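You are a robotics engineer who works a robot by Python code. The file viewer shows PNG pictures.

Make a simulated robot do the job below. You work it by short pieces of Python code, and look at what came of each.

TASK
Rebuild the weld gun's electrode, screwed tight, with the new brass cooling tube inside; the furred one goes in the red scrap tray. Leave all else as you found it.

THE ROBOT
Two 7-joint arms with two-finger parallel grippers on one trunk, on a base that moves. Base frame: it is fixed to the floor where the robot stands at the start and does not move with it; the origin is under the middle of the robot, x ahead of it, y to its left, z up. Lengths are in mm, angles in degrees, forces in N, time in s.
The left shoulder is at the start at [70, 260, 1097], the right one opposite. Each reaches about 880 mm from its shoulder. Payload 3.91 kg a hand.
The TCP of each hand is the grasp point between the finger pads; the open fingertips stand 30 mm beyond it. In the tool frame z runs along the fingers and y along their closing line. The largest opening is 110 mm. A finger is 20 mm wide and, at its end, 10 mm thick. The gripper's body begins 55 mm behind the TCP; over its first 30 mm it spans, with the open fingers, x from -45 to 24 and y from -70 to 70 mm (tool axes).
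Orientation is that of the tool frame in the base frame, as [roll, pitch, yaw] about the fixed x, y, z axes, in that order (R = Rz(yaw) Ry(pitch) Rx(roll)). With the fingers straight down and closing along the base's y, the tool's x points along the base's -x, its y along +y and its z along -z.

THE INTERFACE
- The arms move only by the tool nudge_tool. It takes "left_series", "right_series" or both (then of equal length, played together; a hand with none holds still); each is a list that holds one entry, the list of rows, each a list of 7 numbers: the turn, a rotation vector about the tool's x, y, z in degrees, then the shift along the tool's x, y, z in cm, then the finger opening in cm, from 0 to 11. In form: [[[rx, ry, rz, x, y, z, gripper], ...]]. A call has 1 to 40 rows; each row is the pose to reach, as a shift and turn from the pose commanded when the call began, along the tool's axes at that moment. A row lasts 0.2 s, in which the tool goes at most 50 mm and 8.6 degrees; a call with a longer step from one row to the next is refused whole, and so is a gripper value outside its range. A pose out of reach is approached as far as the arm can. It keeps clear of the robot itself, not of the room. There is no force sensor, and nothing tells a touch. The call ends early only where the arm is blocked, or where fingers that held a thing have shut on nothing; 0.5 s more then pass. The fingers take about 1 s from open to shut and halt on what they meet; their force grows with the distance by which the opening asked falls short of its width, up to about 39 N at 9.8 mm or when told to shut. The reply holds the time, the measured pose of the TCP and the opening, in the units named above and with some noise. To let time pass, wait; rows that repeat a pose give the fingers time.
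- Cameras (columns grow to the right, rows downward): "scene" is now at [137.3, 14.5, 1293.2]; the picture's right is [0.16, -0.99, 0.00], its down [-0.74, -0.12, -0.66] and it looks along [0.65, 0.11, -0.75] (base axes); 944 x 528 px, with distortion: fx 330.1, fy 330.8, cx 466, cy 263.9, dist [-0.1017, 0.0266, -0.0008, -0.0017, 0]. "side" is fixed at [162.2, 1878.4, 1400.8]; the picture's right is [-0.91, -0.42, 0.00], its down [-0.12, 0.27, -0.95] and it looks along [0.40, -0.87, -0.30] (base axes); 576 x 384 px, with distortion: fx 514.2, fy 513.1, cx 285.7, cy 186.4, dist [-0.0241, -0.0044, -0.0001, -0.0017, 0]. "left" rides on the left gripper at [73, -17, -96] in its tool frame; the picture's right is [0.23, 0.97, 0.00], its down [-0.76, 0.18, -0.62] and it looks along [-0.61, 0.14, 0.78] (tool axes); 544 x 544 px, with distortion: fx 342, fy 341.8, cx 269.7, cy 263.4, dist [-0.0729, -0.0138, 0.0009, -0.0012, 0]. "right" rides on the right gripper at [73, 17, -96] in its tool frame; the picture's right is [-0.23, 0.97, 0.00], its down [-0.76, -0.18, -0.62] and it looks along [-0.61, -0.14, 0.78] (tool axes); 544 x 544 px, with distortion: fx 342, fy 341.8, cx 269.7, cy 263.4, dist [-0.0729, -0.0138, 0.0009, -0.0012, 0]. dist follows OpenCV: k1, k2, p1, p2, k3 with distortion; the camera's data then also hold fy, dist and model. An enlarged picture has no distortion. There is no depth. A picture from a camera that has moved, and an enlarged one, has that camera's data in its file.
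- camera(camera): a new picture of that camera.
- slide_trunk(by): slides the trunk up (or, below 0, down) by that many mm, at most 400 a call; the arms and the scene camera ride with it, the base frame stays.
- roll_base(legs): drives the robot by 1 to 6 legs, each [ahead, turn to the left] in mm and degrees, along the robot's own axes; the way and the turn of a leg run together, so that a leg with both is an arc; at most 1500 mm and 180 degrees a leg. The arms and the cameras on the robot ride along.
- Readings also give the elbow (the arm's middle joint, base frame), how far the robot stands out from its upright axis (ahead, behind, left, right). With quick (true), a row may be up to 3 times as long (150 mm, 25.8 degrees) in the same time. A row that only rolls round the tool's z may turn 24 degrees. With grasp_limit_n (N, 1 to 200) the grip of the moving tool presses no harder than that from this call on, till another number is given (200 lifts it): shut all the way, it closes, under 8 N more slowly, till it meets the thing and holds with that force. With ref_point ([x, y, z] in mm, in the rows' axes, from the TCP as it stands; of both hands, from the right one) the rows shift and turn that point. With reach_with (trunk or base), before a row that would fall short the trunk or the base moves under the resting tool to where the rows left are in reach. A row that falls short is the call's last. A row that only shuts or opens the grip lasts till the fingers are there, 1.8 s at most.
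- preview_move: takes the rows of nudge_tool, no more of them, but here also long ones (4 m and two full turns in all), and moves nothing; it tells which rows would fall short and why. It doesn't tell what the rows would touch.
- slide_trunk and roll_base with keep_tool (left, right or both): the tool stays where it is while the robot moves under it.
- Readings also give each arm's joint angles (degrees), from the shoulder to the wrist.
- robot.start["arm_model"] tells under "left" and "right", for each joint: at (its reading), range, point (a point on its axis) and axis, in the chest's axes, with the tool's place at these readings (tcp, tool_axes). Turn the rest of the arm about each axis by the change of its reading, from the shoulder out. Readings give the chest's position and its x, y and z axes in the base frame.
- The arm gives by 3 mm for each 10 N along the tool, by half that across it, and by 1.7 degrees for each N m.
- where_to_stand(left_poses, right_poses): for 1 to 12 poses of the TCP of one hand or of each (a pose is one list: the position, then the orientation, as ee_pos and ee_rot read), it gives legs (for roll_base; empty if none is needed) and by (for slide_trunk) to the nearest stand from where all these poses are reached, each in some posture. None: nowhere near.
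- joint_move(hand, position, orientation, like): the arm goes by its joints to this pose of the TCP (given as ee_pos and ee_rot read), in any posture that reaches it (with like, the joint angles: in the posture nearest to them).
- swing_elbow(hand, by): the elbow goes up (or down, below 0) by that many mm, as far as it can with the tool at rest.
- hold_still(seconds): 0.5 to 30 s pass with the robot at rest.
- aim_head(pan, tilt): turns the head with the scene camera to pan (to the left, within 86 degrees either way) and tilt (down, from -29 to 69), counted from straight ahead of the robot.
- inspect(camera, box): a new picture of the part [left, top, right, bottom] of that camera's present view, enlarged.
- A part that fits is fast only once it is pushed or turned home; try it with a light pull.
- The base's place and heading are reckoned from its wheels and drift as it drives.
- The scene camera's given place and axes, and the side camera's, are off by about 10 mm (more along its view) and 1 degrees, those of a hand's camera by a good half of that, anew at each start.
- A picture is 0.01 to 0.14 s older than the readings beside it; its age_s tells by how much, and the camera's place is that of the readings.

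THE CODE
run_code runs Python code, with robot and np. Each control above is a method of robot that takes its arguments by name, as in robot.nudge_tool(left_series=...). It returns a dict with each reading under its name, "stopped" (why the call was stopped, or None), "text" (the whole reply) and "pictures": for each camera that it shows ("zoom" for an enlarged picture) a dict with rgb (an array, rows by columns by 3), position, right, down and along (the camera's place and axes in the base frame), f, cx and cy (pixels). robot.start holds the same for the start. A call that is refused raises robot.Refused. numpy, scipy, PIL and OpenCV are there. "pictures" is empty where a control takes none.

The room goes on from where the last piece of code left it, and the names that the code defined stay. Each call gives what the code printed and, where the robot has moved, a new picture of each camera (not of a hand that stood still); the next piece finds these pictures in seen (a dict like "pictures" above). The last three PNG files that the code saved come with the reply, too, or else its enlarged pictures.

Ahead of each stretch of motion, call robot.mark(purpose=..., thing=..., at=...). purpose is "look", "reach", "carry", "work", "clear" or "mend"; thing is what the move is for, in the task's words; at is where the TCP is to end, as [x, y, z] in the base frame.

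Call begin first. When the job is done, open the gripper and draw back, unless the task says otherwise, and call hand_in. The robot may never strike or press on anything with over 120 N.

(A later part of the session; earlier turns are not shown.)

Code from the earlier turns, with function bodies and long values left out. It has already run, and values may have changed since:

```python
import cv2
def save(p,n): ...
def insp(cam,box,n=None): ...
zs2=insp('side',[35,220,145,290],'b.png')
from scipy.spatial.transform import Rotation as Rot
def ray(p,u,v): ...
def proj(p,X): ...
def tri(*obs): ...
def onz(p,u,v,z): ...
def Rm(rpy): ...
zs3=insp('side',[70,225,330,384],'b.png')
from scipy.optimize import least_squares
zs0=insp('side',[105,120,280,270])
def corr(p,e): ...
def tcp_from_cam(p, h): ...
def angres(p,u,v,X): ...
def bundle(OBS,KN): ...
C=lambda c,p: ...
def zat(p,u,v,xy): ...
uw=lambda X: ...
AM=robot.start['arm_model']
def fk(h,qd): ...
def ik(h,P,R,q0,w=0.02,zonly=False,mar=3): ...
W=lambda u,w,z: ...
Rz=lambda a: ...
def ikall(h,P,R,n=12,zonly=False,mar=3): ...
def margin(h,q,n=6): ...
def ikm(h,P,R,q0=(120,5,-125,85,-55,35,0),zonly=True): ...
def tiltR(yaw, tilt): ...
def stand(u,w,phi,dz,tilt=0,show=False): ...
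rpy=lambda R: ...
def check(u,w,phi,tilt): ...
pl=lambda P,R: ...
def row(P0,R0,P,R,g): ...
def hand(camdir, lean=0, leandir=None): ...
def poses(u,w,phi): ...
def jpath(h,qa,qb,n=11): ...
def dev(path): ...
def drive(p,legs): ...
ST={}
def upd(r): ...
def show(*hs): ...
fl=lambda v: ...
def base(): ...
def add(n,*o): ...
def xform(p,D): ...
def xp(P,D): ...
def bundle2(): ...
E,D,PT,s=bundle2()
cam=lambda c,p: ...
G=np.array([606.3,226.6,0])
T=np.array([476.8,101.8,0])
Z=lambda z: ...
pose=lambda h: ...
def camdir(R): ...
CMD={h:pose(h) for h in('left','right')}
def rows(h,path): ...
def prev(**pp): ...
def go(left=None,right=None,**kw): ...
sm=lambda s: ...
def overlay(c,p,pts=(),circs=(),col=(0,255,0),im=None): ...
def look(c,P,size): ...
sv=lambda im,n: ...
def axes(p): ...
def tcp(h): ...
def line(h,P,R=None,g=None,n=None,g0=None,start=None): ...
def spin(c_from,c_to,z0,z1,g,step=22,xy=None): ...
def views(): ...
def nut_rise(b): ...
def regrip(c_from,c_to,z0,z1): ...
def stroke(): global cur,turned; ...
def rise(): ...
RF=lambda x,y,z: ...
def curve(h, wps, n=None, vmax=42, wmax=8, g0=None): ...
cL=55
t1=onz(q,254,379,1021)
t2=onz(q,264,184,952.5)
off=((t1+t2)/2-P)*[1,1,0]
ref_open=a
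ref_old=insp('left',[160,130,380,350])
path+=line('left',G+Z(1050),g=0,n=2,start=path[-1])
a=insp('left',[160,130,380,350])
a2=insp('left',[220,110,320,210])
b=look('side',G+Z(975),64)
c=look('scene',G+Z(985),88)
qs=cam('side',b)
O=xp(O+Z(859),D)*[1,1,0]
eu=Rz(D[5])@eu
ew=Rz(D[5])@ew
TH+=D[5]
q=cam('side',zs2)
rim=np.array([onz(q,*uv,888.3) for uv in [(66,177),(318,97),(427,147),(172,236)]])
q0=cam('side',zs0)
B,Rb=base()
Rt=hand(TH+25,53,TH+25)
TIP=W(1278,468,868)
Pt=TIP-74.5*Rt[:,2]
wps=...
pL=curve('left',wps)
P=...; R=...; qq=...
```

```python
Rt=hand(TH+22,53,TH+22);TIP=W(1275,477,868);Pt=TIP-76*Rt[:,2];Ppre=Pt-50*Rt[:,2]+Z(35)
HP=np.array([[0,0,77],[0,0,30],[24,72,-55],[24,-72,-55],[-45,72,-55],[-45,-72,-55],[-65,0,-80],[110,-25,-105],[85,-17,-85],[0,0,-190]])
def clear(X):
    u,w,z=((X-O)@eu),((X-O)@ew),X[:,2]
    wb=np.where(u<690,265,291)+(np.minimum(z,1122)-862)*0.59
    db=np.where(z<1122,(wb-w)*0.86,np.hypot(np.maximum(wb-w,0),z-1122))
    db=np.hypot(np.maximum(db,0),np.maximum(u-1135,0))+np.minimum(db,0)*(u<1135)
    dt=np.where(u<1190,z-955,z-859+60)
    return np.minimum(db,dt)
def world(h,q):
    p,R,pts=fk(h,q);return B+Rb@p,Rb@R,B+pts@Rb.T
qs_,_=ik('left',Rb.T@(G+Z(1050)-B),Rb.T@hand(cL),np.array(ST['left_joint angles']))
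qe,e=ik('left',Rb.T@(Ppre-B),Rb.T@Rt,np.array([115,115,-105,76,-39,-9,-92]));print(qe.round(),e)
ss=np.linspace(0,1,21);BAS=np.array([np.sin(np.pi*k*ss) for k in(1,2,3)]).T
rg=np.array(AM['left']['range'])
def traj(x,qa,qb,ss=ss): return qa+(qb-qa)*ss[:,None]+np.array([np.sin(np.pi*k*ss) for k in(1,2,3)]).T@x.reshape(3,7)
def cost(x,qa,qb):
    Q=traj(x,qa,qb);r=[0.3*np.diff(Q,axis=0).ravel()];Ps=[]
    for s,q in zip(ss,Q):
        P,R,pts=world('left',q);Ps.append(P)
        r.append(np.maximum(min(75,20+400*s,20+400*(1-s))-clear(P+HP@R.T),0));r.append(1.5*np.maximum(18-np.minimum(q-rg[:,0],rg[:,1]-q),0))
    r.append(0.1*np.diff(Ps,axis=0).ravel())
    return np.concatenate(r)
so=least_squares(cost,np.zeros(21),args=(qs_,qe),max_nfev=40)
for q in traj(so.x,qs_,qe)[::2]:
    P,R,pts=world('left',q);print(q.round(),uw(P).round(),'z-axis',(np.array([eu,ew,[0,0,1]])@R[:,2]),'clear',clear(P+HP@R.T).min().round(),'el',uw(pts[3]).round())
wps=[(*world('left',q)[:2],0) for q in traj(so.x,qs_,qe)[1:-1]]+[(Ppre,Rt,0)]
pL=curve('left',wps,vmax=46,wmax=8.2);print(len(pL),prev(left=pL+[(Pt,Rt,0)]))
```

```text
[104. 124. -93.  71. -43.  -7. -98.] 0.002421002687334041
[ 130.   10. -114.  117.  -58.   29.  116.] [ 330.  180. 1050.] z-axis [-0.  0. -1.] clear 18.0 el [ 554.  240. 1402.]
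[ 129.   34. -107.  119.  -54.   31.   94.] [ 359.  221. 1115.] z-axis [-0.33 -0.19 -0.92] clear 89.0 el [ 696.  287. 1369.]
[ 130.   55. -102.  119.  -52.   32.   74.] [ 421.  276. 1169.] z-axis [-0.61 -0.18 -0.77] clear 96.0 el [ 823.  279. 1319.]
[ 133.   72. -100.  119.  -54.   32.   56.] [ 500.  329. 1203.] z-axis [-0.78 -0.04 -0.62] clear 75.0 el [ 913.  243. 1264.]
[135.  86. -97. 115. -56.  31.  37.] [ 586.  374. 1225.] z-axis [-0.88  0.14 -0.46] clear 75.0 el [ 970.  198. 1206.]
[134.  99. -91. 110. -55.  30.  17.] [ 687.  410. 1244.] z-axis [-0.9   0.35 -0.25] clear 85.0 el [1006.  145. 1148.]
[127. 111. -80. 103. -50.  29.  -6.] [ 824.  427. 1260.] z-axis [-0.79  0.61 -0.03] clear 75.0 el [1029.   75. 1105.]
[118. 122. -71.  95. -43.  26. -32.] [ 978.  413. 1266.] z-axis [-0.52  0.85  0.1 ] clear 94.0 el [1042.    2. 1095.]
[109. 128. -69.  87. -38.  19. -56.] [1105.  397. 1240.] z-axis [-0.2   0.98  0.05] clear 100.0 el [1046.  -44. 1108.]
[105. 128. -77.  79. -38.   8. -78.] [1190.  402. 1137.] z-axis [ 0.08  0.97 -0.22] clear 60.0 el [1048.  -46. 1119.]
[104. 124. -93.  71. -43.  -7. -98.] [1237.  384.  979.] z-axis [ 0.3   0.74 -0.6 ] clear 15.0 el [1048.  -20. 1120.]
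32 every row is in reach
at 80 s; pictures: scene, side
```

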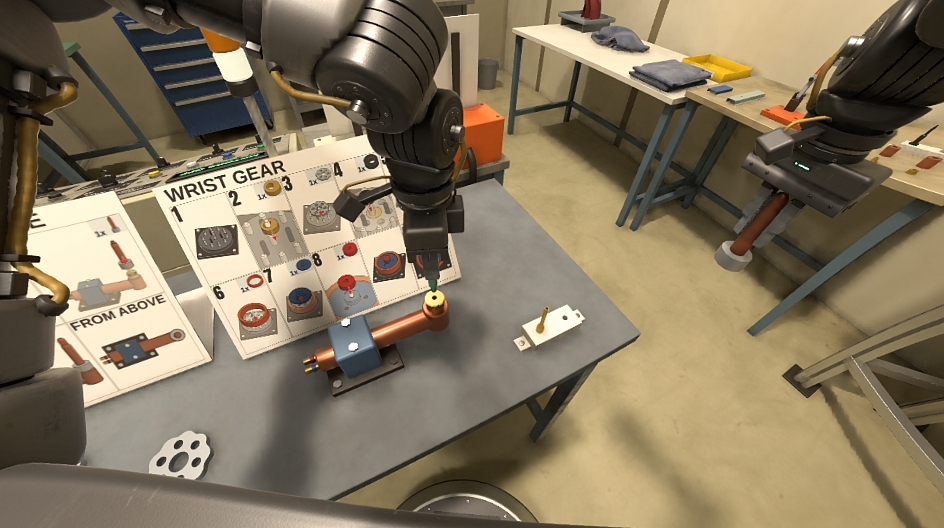

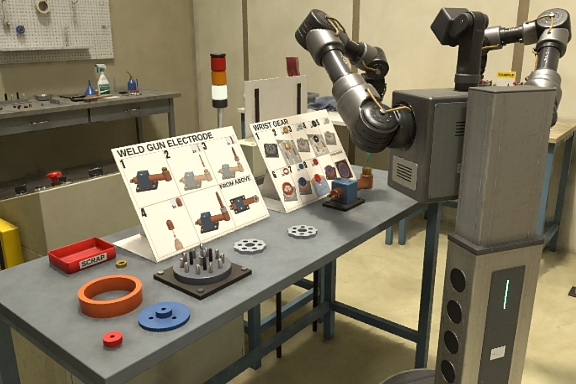

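```python
print('lamp',uw(tri((cam('scene',seen['scene']),234,67),(cam('side',seen['side']),219,92))[0]))
def cost2(x,qa,qb):
    Q=traj(x,qa,qb);Rs=Rot.from_matrix([world('left',q)[1] for q in Q])
    return np.r_[cost(x,qa,qb),0.9*np.degrees((Rs[:-1].inv()*Rs[1:]).as_rotvec()).ravel()]
so2=least_squares(cost2,so.x,args=(qs_,qe),max_nfev=40)
for q in traj(so2.x,qs_,qe)[::2]:
    P,R,pts=world('left',q);print(q.round(),uw(P).round(),'z-axis',(np.array([eu,ew,[0,0,1]])@R[:,2]),'clear',clear(P+HP@R.T).min().round(),'el',uw(pts[3]).round())
wps=[(*world('left',q)[:2],0) for q in traj(so2.x,qs_,qe)[1:-1]]+[(Ppre,Rt,0)]
pL=curve('left',wps,vmax=46,wmax=8.2);print(len(pL),prev(left=pL+[(Pt,Rt,0)]))
print([int(clear(P+HP@R.T).min()) for P,R,g in pL+[(Pt,Rt,0)]])
rt=pL[1::2]+[(Pt,Rt,0)]+pL[::-2][:-1]+[(T+Z(1050),hand(cL),0),(T+Z(940),hand(cL),0)]
print(len(rt),prev(left=rt))
```

```text
lamp [ 523.49  691.36 1188.73]
[ 130.   10. -114.  117.  -58.   29.  116.] [ 330.  180. 1050.] z-axis [-0.  0. -1.] clear 18.0 el [ 554.  240. 1402.]
[ 140.   23. -113.  119.  -62.   23.   99.] [ 360.  250. 1136.] z-axis [-0.21  0.19 -0.96] clear 102.0 el [ 653.  236. 1434.]
[ 147.   38. -112.  122.  -65.   15.   80.] [ 412.  305. 1206.] z-axis [-0.4   0.35 -0.85] clear 88.0 el [ 756.  230. 1427.]
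[ 149.   54. -109.  125.  -66.    7.   58.] [ 472.  351. 1242.] z-axis [-0.56  0.47 -0.68] clear 74.0 el [ 850.  231. 1372.]
[ 143.   72. -100.  126.  -67.   -1.   32.] [ 543.  397. 1248.] z-axis [-0.65  0.57 -0.51] clear 86.0 el [ 924.  226. 1280.]
[129.  90. -84. 122. -67.  -4.   6.] [ 658.  443. 1233.] z-axis [-0.6   0.7  -0.39] clear 81.0 el [ 983.  182. 1190.]
[109. 105. -63. 113. -67.  -2. -19.] [ 821.  457. 1225.] z-axis [-0.42  0.83 -0.36] clear 75.0 el [1027.   98. 1157.]
[ 92. 116. -47. 100. -65.   3. -42.] [ 970.  432. 1251.] z-axis [-0.21  0.91 -0.36] clear 101.0 el [1046.   23. 1182.]
[ 85. 122. -46.  88. -61.   4. -62.] [1081.  410. 1257.] z-axis [-0.03  0.93 -0.36] clear 107.0 el [1049.  -16. 1204.]
[ 90. 124. -63.  78. -53.   1. -81.] [1182.  400. 1164.] z-axis [ 0.16  0.89 -0.44] clear 59.0 el [1050.  -28. 1180.]
[104. 124. -93.  71. -43.  -7. -98.] [1237.  384.  979.] z-axis [ 0.3   0.74 -0.6 ] clear 15.0 el [1048.  -20. 1120.]
29 every row is in reach
[52, 87, 98, 90, 86, 75, 73, 79, 84, 86, 84, 80, 76, 74, 73, 75, 81, 89, 100, 111, 110, 99, 72, 52, 63, 72, 50, 31, 14, -44]
31 every row is in reach
at 80 s; pictures: scene, side
```

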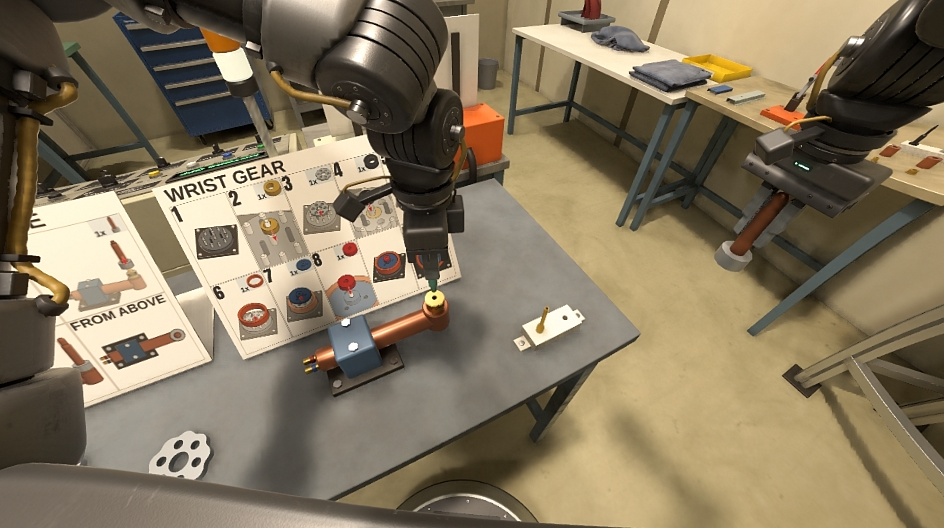

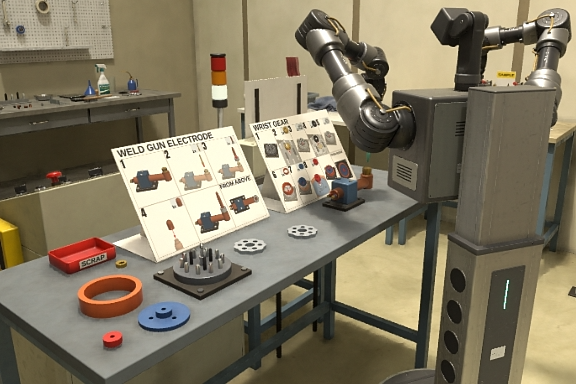

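```python
HD_=np.array([[x,y,z] for x in(-45,-10,24) for y in np.linspace(-72,72,7) for z in(-55,-85,-135)]+[[0,0,z] for z in(0,30,55,77)]+[[x,y,z] for x in(60,85,110) for y in(-45,5) for z in(-85,-125)]+[[-65,y,z] for y in(-30,30) for z in(-80,-130)])
def cboard(X):
    u,w,z=((X-O)@eu),((X-O)@ew),X[:,2];out=[]
    for u0,u1,w0 in((240,665,265),(713,1135,291)):
        s=np.clip(((w-w0)*.51+(z-862)*.86),0,303);out.append(np.sqrt((u-np.clip(u,u0,u1))**2+(w-w0-.51*s)**2+(z-862-.86*s)**2))
    return int(np.min(out))
wps2=[(P+eu*30*np.exp(-((s-.88)/.07)**2),R,g) for (P,R,g),s in zip(wps[:-1],ss[1:-1])]+[wps[-1]]
pL=curve('left',wps2,vmax=44,wmax=8.2)
cl=[cboard(P+HD_@R.T) for P,R,g in pL+[(Pt,Rt,0)]];print(cl);t=prev(left=pL+[(Pt,Rt,0)]);print(t)
if min(cl[:-3])>45 and t.startswith('every'):
    robot.mark(purpose='carry',thing='furred cooling tube',at=fl(Pt))
    r=go(left=pL[:-2]);print(uw(pose('left')[0]),uw(np.array(ST['left_elbow'])))
    b=insp('side',[10,120,250,280]);sv(overlay('side',b,[pose('left')[0]+pose('left')[1]@[0,0,76],TIP]),'a.png')
    a=robot.camera(camera='left')['pictures']['left'];sv(overlay('left',a,list(rim)+[TIP]),'b.png')
```

```text
[117, 108, 100, 93, 85, 77, 73, 76, 82, 91, 90, 84, 79, 72, 70, 72, 77, 86, 98, 112, 120, 118, 111, 94, 80, 79, 88, 70, 49, 31, 14, 21]
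every row is in reach
t 86.2 stopped None chest [246.1, 476.2, 1168.6]
left [1031.0, 1050.7, 1061.3] [167.3, -57.5, 17.5] w 5.7 [98.7, 123.7, -79.5, 70.4, -47.1, -1.5, -93.3] elbow [585.8, 973.1, 1145.8]
EXTRA {"left joints allow a turn about the tool's z of": [190.0, -310.0]}
 err [-0.84  2.13 -2.02] [-0.22 -0.31  0.06]
[1232.63  391.43 1061.3 ] [1048.93  -21.46 1145.8 ]
at 86 s; pictures: scene, left, side, a.png, b.png
```

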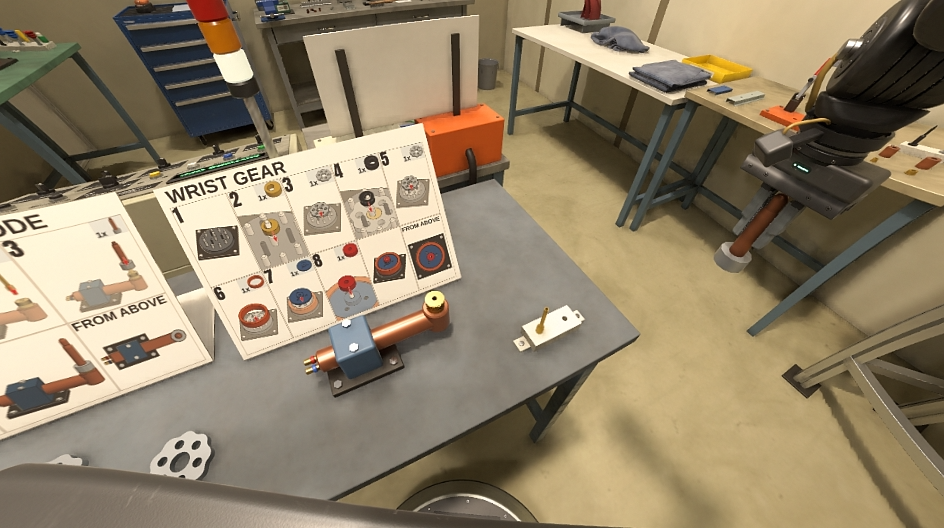

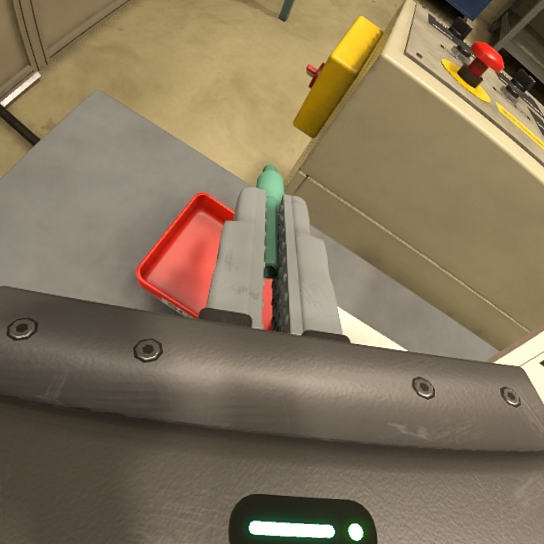

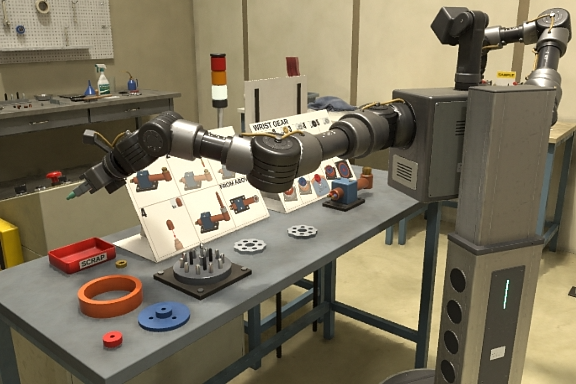

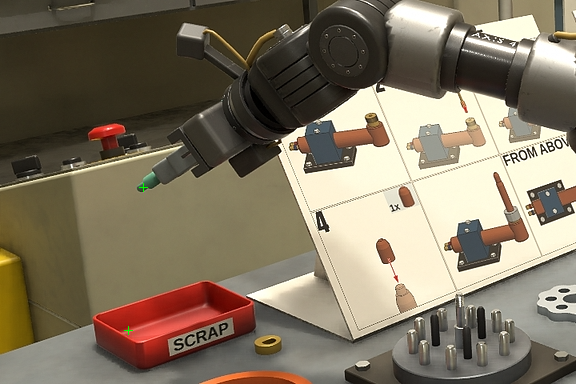

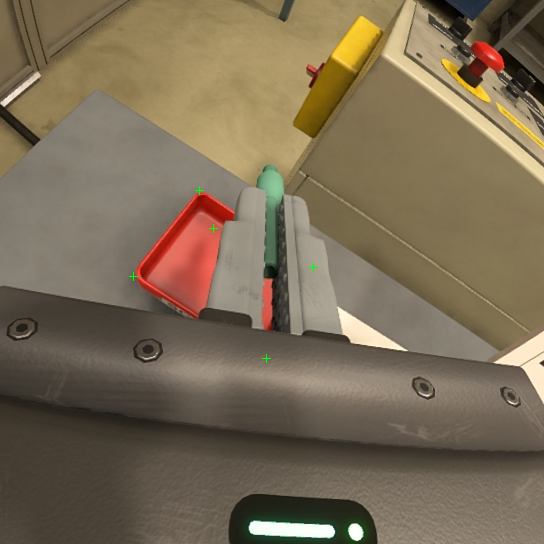

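```python
Rt=hand(TH+19,54,TH+19);TIP=W(1281,475,869);Pt=TIP-76*Rt[:,2]
down=curve('left',[(Pt+Z(75)-12*ew,Rt,0),(Pt,Rt,0)],vmax=28)
cl=[cboard(P+HD_@R.T) for P,R,g in down];print(cl,uw(Pt));t=prev(left=down);print(t)
if min(cl)>=25 and t.startswith('every'):
    robot.mark(purpose='carry',thing='furred cooling tube',at=fl(Pt))
    r=go(left=down);print(uw(pose('left')[0]+pose('left')[1]@[0,0,76]),uw(np.array(ST['left_elbow'])))
    b=insp('side',[30,170,195,280]);sv(b['rgb'],'a.png')
```

```text
[39, 34, 34, 31, 28, 32] [1260.98  416.86  913.67]
every row is in reach
t 88.5 stopped None chest [246.9, 476.3, 1165.3]
left [1061.3, 1071.3, 913.0] [179.6, -54.3, 5.5] w 5.7 [112.1, 117.3, -110.6, 53.5, -30.6, 5.7, -103.1] elbow [632.2, 946.8, 1100.6]
EXTRA {"left joints allow a turn about the tool's z of": [150.0, -340.0]}
 err [-1.27 -0.71 -0.67] [-0.21 -0.32  0.27]
[1280.19  474.12  868.65] [1034.72   29.95 1100.6 ]
at 89 s; pictures: scene, left, side, a.png
```

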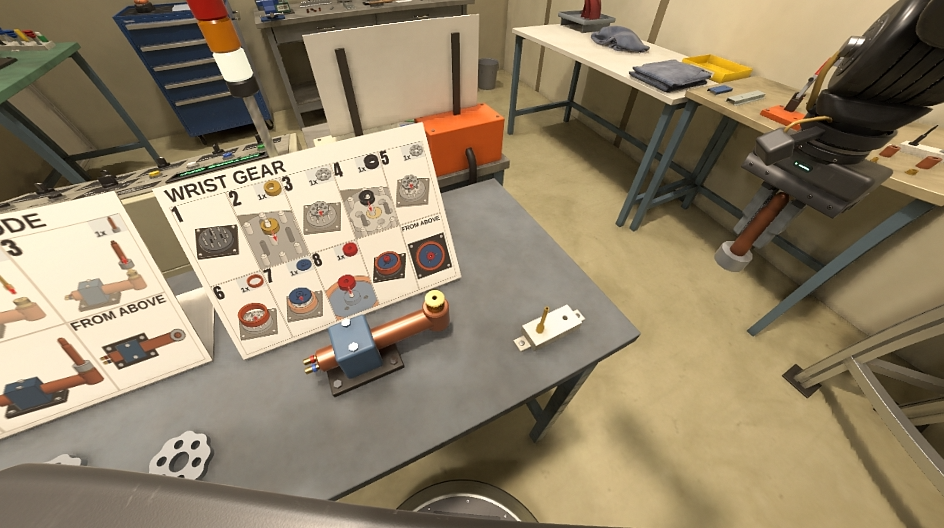

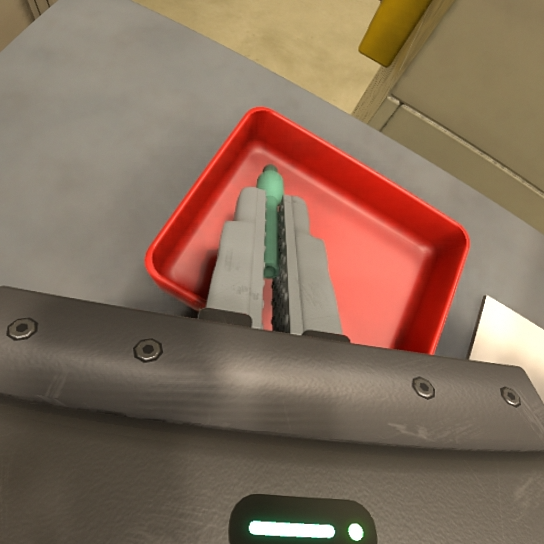

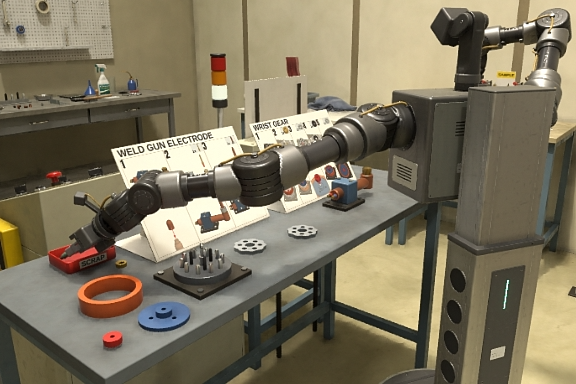

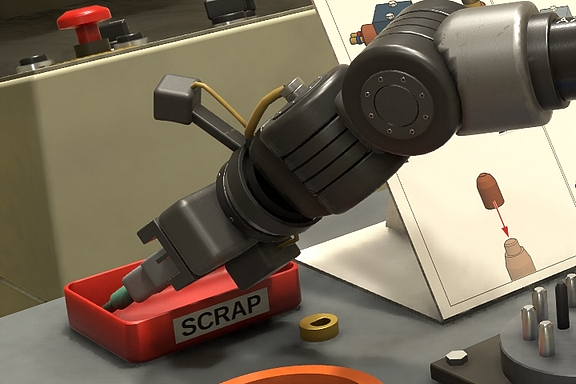

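```python
up=[(P,R,2.4) for P,R,g in down[::-1][:-1]]
up=[up[0],up[1],up[2],up[4]] if np.linalg.norm(up[4][0]-up[2][0])<49 else up
robot.mark(purpose='clear',thing='furred cooling tube',at=fl(up[-1][0]))
r=go(left=up)
b=insp('side',[35,215,145,288]);sv(b['rgb'],'a.png')
```

```text
t 90.4 stopped None chest [248.1, 476.3, 1167.0]
left [1041.4, 1068.5, 1013.7] [175.7, -55.4, 9.2] w 23.6 [99.6, 120.9, -87.1, 63.1, -43.0, 1.3, -99.4] elbow [603.8, 967.0, 1140.4]
EXTRA {"left joints allow a turn about the tool's z of": [190.0, -320.0]}
 err [-3.33 -1.82 -3.4 ] [-0.03 -0.02  0.03]
at 90 s; pictures: scene, left, side, a.png
```

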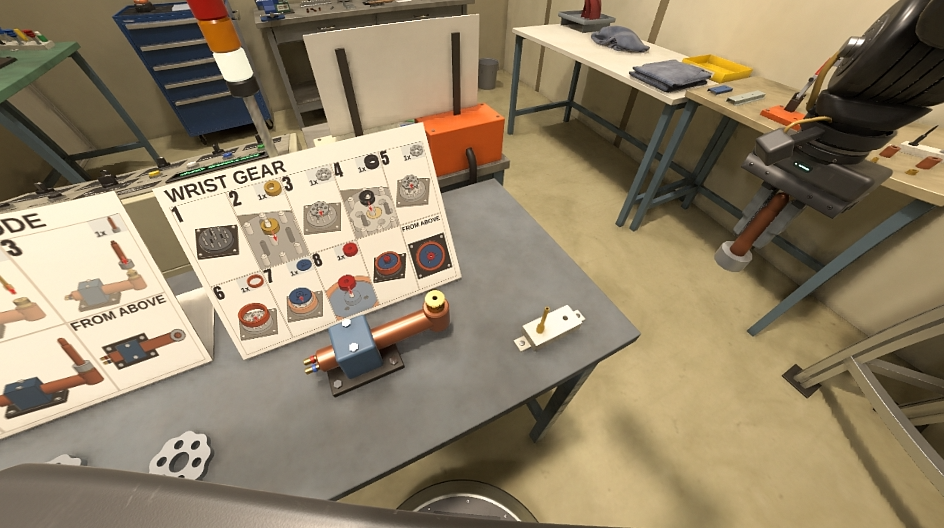

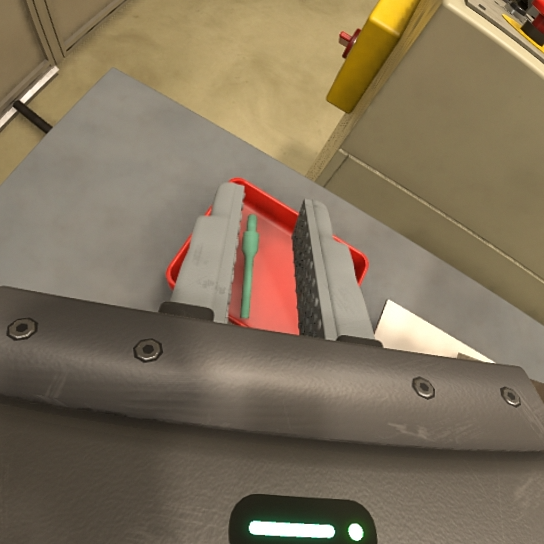

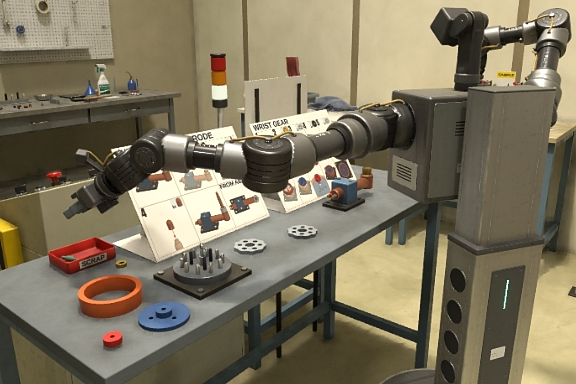

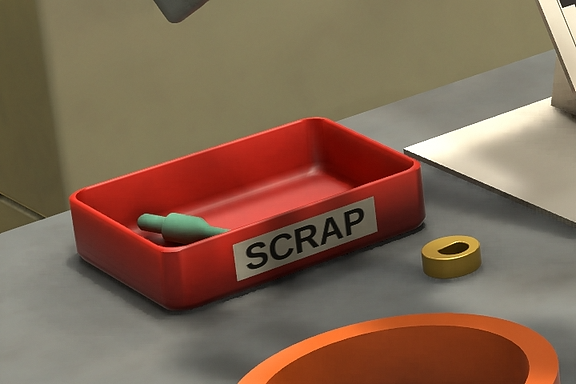

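```python
back=[(P,R,2.6) for P,R,g in wps2[-2:1:-1]]+[(W(300,205,1130),hand(cL,8,TH-40),2.6),(T+Z(1035)+12*eu+8*ew,hand(cL),2.6),(T+Z(992),hand(cL),2.6)]
pB=curve('left',back,vmax=44,wmax=8.2)
cl=[cboard(P+HD_@R.T) for P,R,g in pB];print(len(pB),cl);t=prev(left=pB+[(T+Z(939),hand(cL),2)]);print(t)
if min(cl)>38 and t.startswith('every'):
    robot.mark(purpose='reach',thing='new brass cooling tube',at=fl(T+Z(940)))
    r=go(left=pB);print(tcp('left')[0])
    a=look('left',T+Z(918),150);sv(overlay('left',a,[T+Z(948.3)],[(T+Z(880),6.5),(T+Z(948.3),3.5)]),'a.png')
```

```text
34 [45, 66, 87, 80, 79, 92, 110, 117, 120, 113, 99, 86, 77, 72, 70, 72, 79, 84, 90, 90, 81, 75, 73, 78, 86, 95, 111, 130, 147, 164, 181, 196, 203, 195]
every row is in reach
t 97.9 stopped None chest [248.1, 476.6, 1166.3]
left [474.9, 100.6, 992.6] [180.0, 0.0, 55.0] w 26.5 [116.9, -15.5, -105.6, 89.7, -66.8, 26.0, 117.2] elbow [615.4, 291.8, 1319.4]
EXTRA {"left joints allow a turn about the tool's z of": [110.0, -60.0]}
 err [-1.9 -1.2  0.6] [-0. -0.  0.]
[475.07 101.26 991.55]
at 98 s; pictures: scene, left, side, a.png
```

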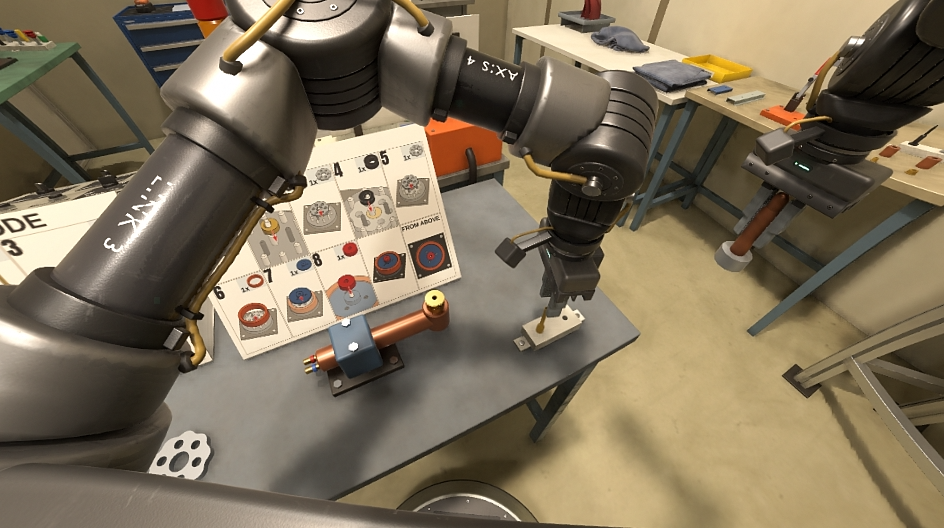

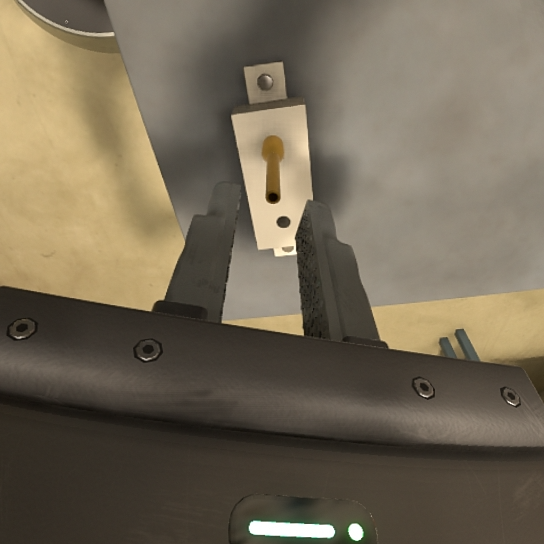

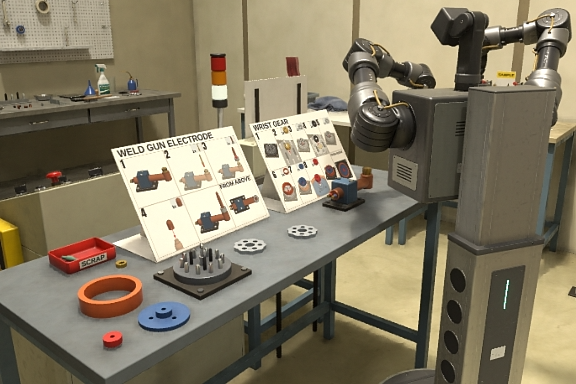

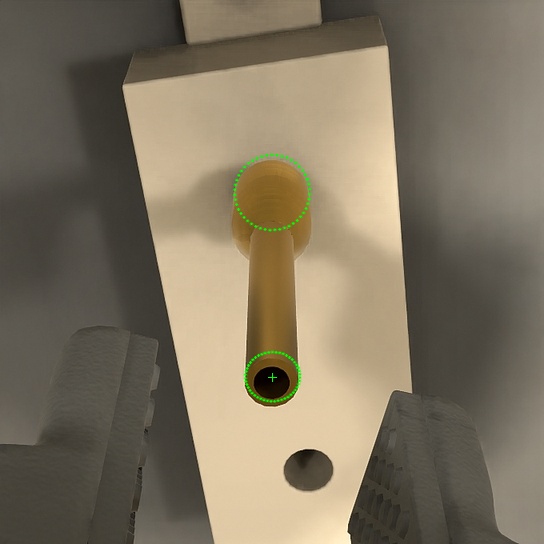

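```python
q=cam('left',a);P,R=tcp_from_cam(a,'left')
t1=onz(q,271.5,382,948.3);off=(t1-P)*[1,1,0];print(off,R.T@off)
TG=T+off
r=go(left=line('left',TG+Z(940),hand(cL),g=1.9,g0=2.6,n=3))
a=insp('left',[160,130,380,350]);P,R=tcp_from_cam(a,'left');print(P,rpy(R))
sv(np.hstack([overlay('left',a,[P+R@[0,0,-9]],[(P+R@[0,0,59.5],6.5),(P+R@[0,0,-9],3.5)]),ref_open['rgb']]),'a.png')
```

```text
[ 1.37 -0.16 -0.  ] [ 0.66  1.22 -0.  ]
t 98.9 stopped None chest [248.2, 473.6, 1166.3]
left [474.9, 99.9, 939.7] [179.6, -0.1, 55.0] w 18.7 [111.1, -16.8, -108.8, 89.8, -65.1, 19.9, 117.8] elbow [617.4, 276.2, 1281.8]
EXTRA {"left joints allow a turn about the tool's z of": [100.0, -60.0]}
 err [-3.27 -1.74 -0.3 ] [-0.15 -0.39 -0.  ]
[476.19 100.25 939.58] [179.65   0.06  55.11]
at 99 s; pictures: scene, left, side, a.png
```

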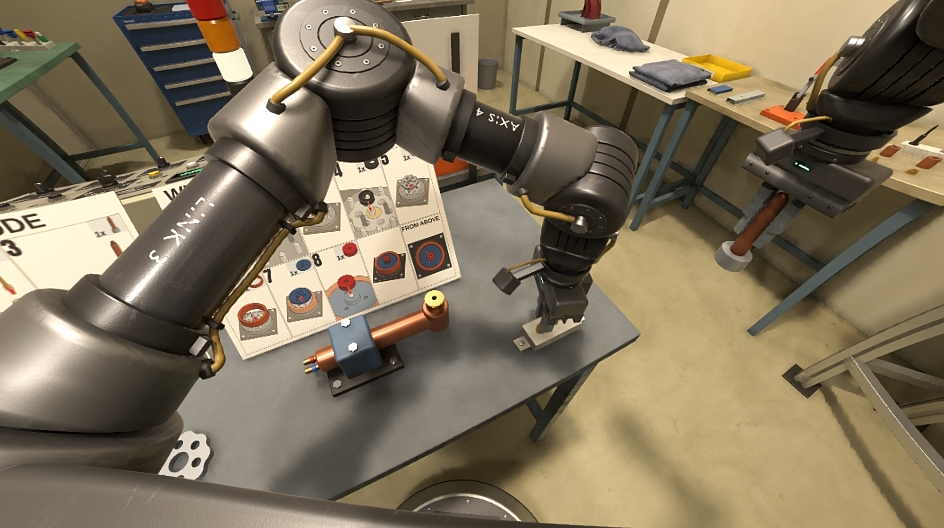

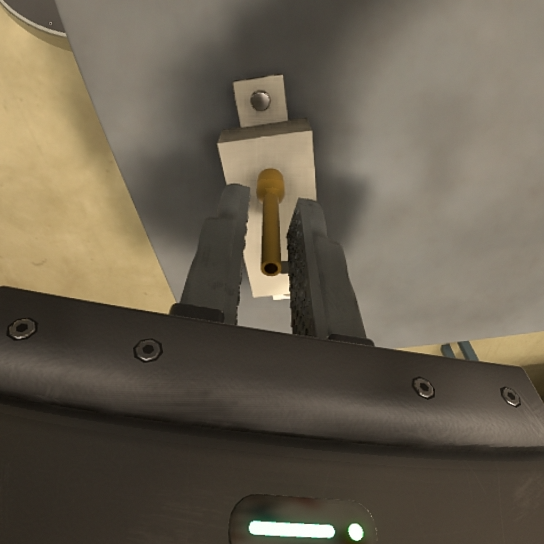

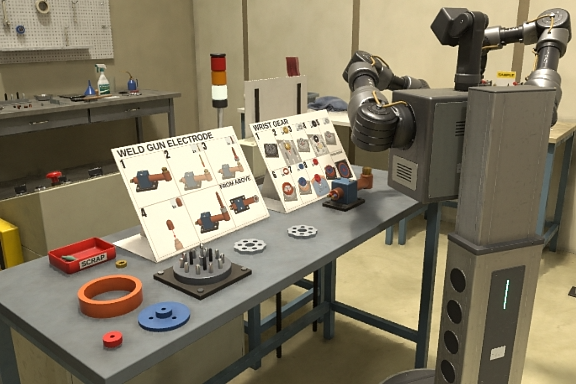

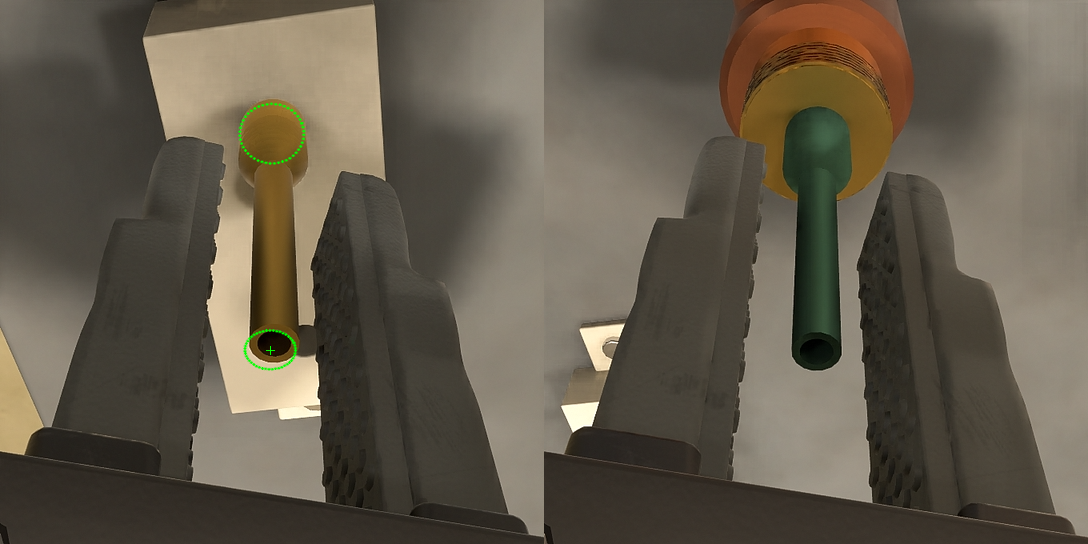

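```python
r=go(left=[(TG+Z(940),hand(cL),0)])
robot.mark(purpose='carry',thing='new brass cooling tube',at=fl(G+Z(1012)))
GL=G-1.2*hand(cL)[:,0]
lift=line('left',TG+Z(968),g=0,n=2)
keep=CMD['left'];CMD['left']=lift[-1][:2]
car=curve('left',[(TG+(GL-TG)*.15+Z(1020),hand(cL),0),(TG+(GL-TG)*.75+Z(1056),hand(cL),0),(GL+Z(1048),hand(cL),0)],vmax=34);CMD['left']=keep
path=lift+car+[(GL+Z(1040),hand(cL),0),(GL+Z(1035),hand(cL),0)]
print(prev(left=path));r=go(left=path)
def tubeviews():
    a=insp('left',[220,110,320,210]);b=look('side',G+Z(960),64);c=look('scene',G+Z(960),88)
    u,v=proj(cam('scene',c),G+Z(960)).astype(int)
    big=lambda im,k:cv2.resize(im,None,fx=k,fy=k,interpolation=cv2.INTER_CUBIC)
    sv(big(a['rgb'][100:460,100:460],2.5),'a.png');sv(big(b['rgb'][140:240,235:340],8),'b.png');sv(big(c['rgb'][v-100:v+100,u-100:u+100],4),'c.png')
    return a,b,c,(u-100,v-100)
tv=tubeviews();print(tv[3])
```

```text
t 99.4 stopped None chest [248.1, 473.8, 1166.3]
left [475.2, 99.1, 940.0] [179.6, -0.1, 55.0] w 5.8 [111.1, -16.8, -108.8, 89.7, -65.2, 19.9, 117.8] elbow [619.3, 277.4, 1284.1]
EXTRA {"left joints allow a turn about the tool's z of": [100.0, -60.0]}
 err [-2.97 -2.54  0.  ] [-0.15 -0.39 -0.  ]
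every row is in reach
t 102.1 stopped None chest [247.7, 476.2, 1165.1]
left [603.5, 225.4, 1035.3] [179.6, -0.1, 55.0] w 5.8 [121.5, 12.0, -103.6, 116.7, -70.1, 24.1, 115.5] elbow [745.3, 414.8, 1356.4]
EXTRA {"left joints allow a turn about the tool's z of": [290.0, -50.0]}
 err [-2.11 -0.22  0.3 ] [-0.15 -0.39 -0.  ]
(np.int64(378), np.int64(162))
at 102 s; pictures: scene, left, side, a.png, b.png, c.png
```

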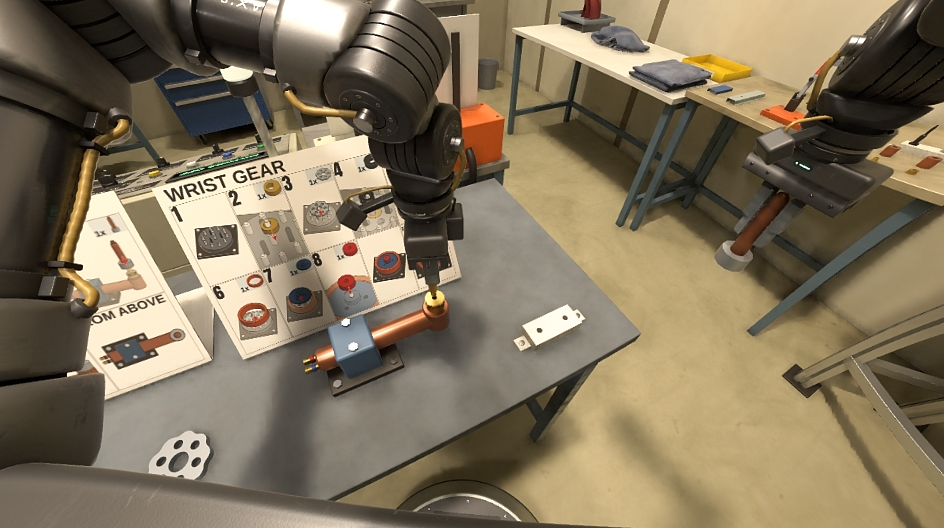

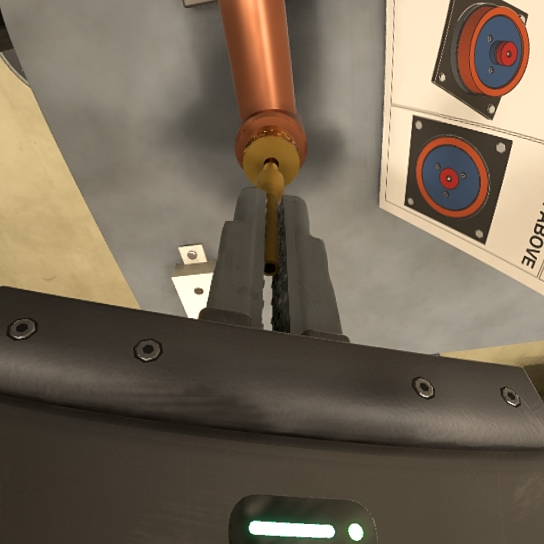

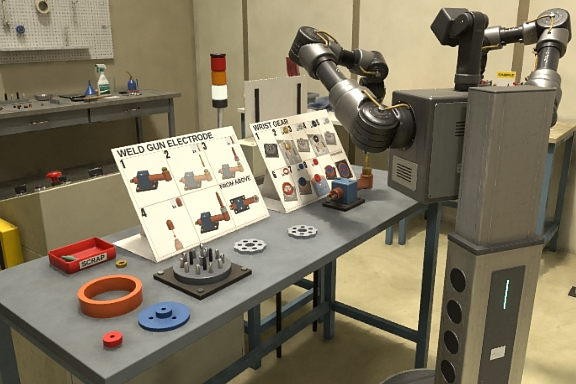

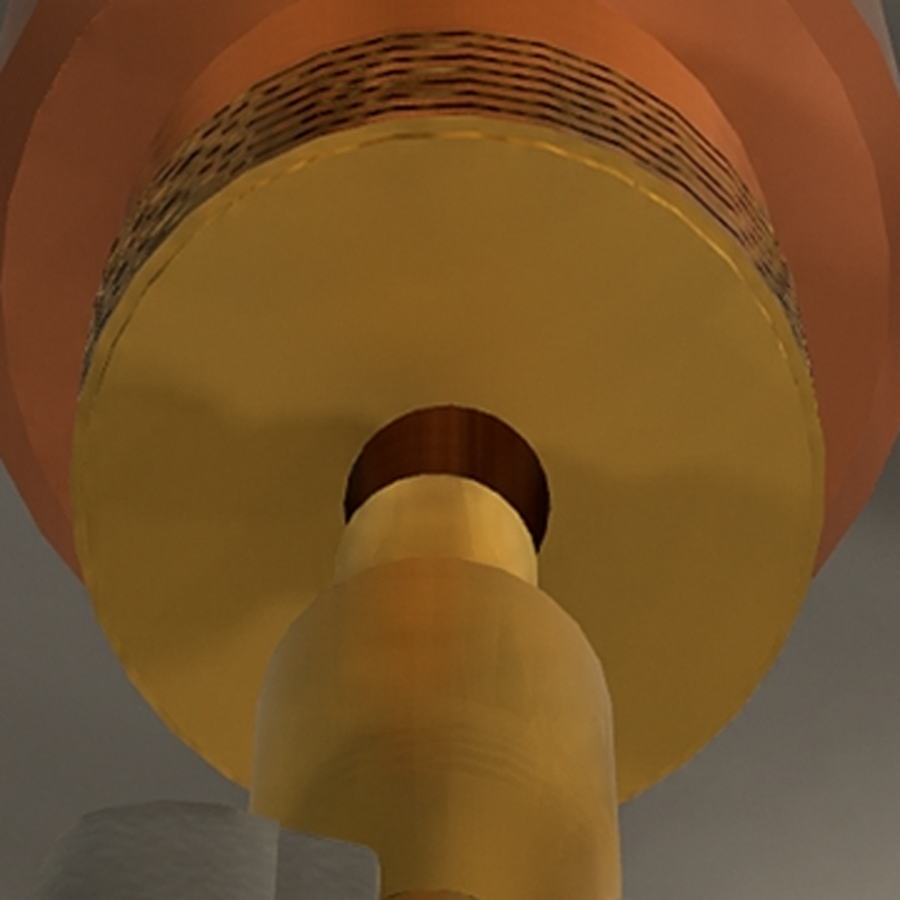

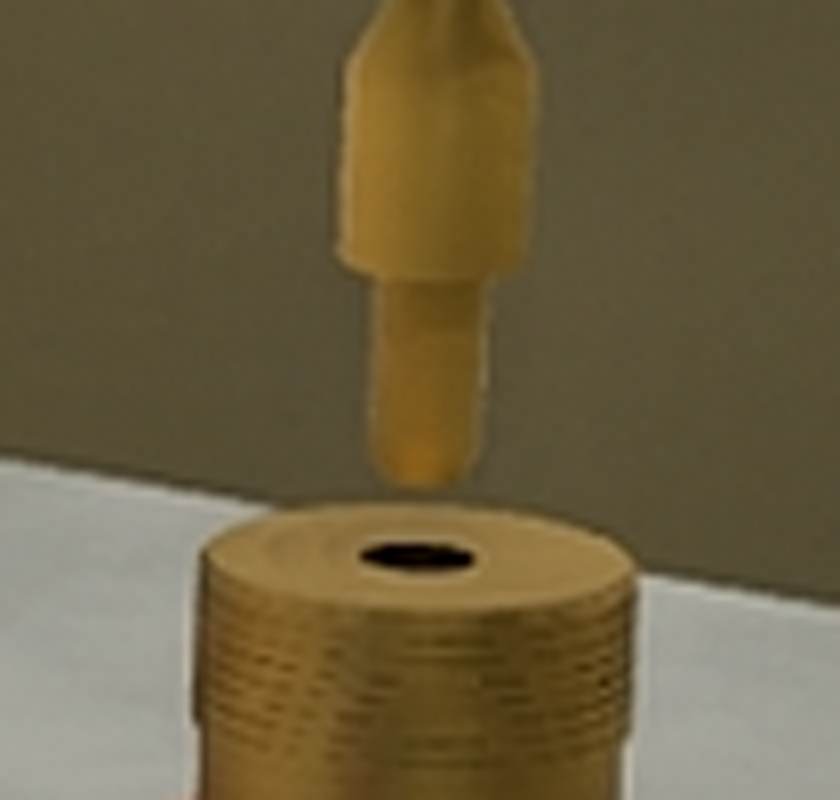

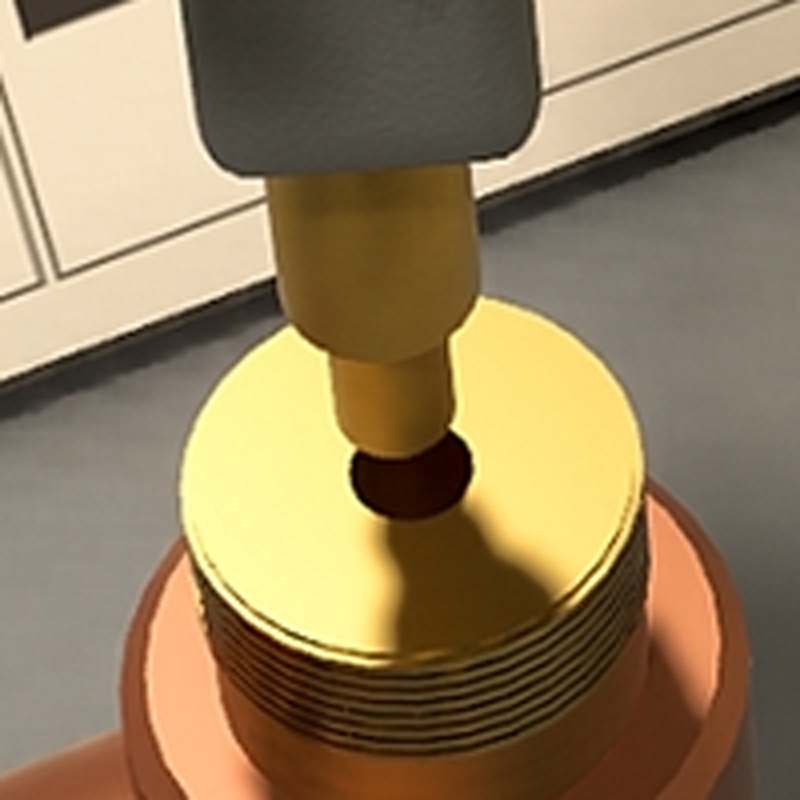

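```python
def lateral(items,z=952.5):
    A=[];bb=[]
    for c,p,h,s in items:
        q=cam(c,p);H=onz(q,*h,z);o,d=ray(q,*s);n=np.array([-d[1],d[0]]);n/=np.linalg.norm(n)
        A.append(n);bb.append(n@(o-H)[:2]);print(c,n,round(bb[-1],2))
    x=np.linalg.lstsq(np.array(A),np.array(bb),rcond=None)[0];print('offset',x,'res',np.array(A)@x-bb);return np.r_[x,0]
fa=lambda u,v:(u/2.5+100,v/2.5+100);fb=lambda u,v:(u/8+235,v/8+140);fc=lambda u,v:(u/4+tv[3][0],v/4+tv[3][1])
d=lateral([('left',tv[0],fa(447,505),fa(436,580)),('side',tv[1],fb(417,557),fb(426,430)),('scene',tv[2],fc(411,470),fc(394.5,400))])
d2=lateral([('left',tv[0],fa(447,505),fa(434,740)),('side',tv[1],fb(417,557),fb(440,100)),('scene',tv[2],fc(411,470),fc(371,200))])
```

```text
left [ 0.93 -0.36] -0.5
side [0.96 0.27] -0.2
scene [0.52 0.86] 0.53
offset [-0.32  0.75] res [-0.06  0.09 -0.06]
left [ 0.93 -0.36] -0.66
side [0.96 0.27] -0.04
scene [0.52 0.86] 0.47
offset [-0.34  0.8 ] res [ 0.05 -0.07  0.04]
at 102 s; pictures: none, as the robot has not moved
```

```python
GL=GL-d
robot.mark(purpose='work',thing='new brass cooling tube',at=fl(GL+Z(1012)))
r=go(left=[(GL+Z(z),hand(cL),0) for z in(1032,1030,1028,1026,1023)])
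tv=tubeviews()
```

```text
t 103.5 stopped None chest [247.8, 476.2, 1165.1]
left [603.3, 224.2, 1021.9] [179.7, -0.5, 55.0] w 5.8 [120.1, 11.4, -104.3, 116.5, -70.0, 22.6, 115.6] elbow [745.1, 405.9, 1345.9]
EXTRA {"left joints allow a turn about the tool's z of": [290.0, -50.0]}
 err [-2.63 -0.67 -1.1 ] [ 0.24 -0.53 -0.  ]
at 103 s; pictures: scene, left, side, a.png, b.png, c.png
```

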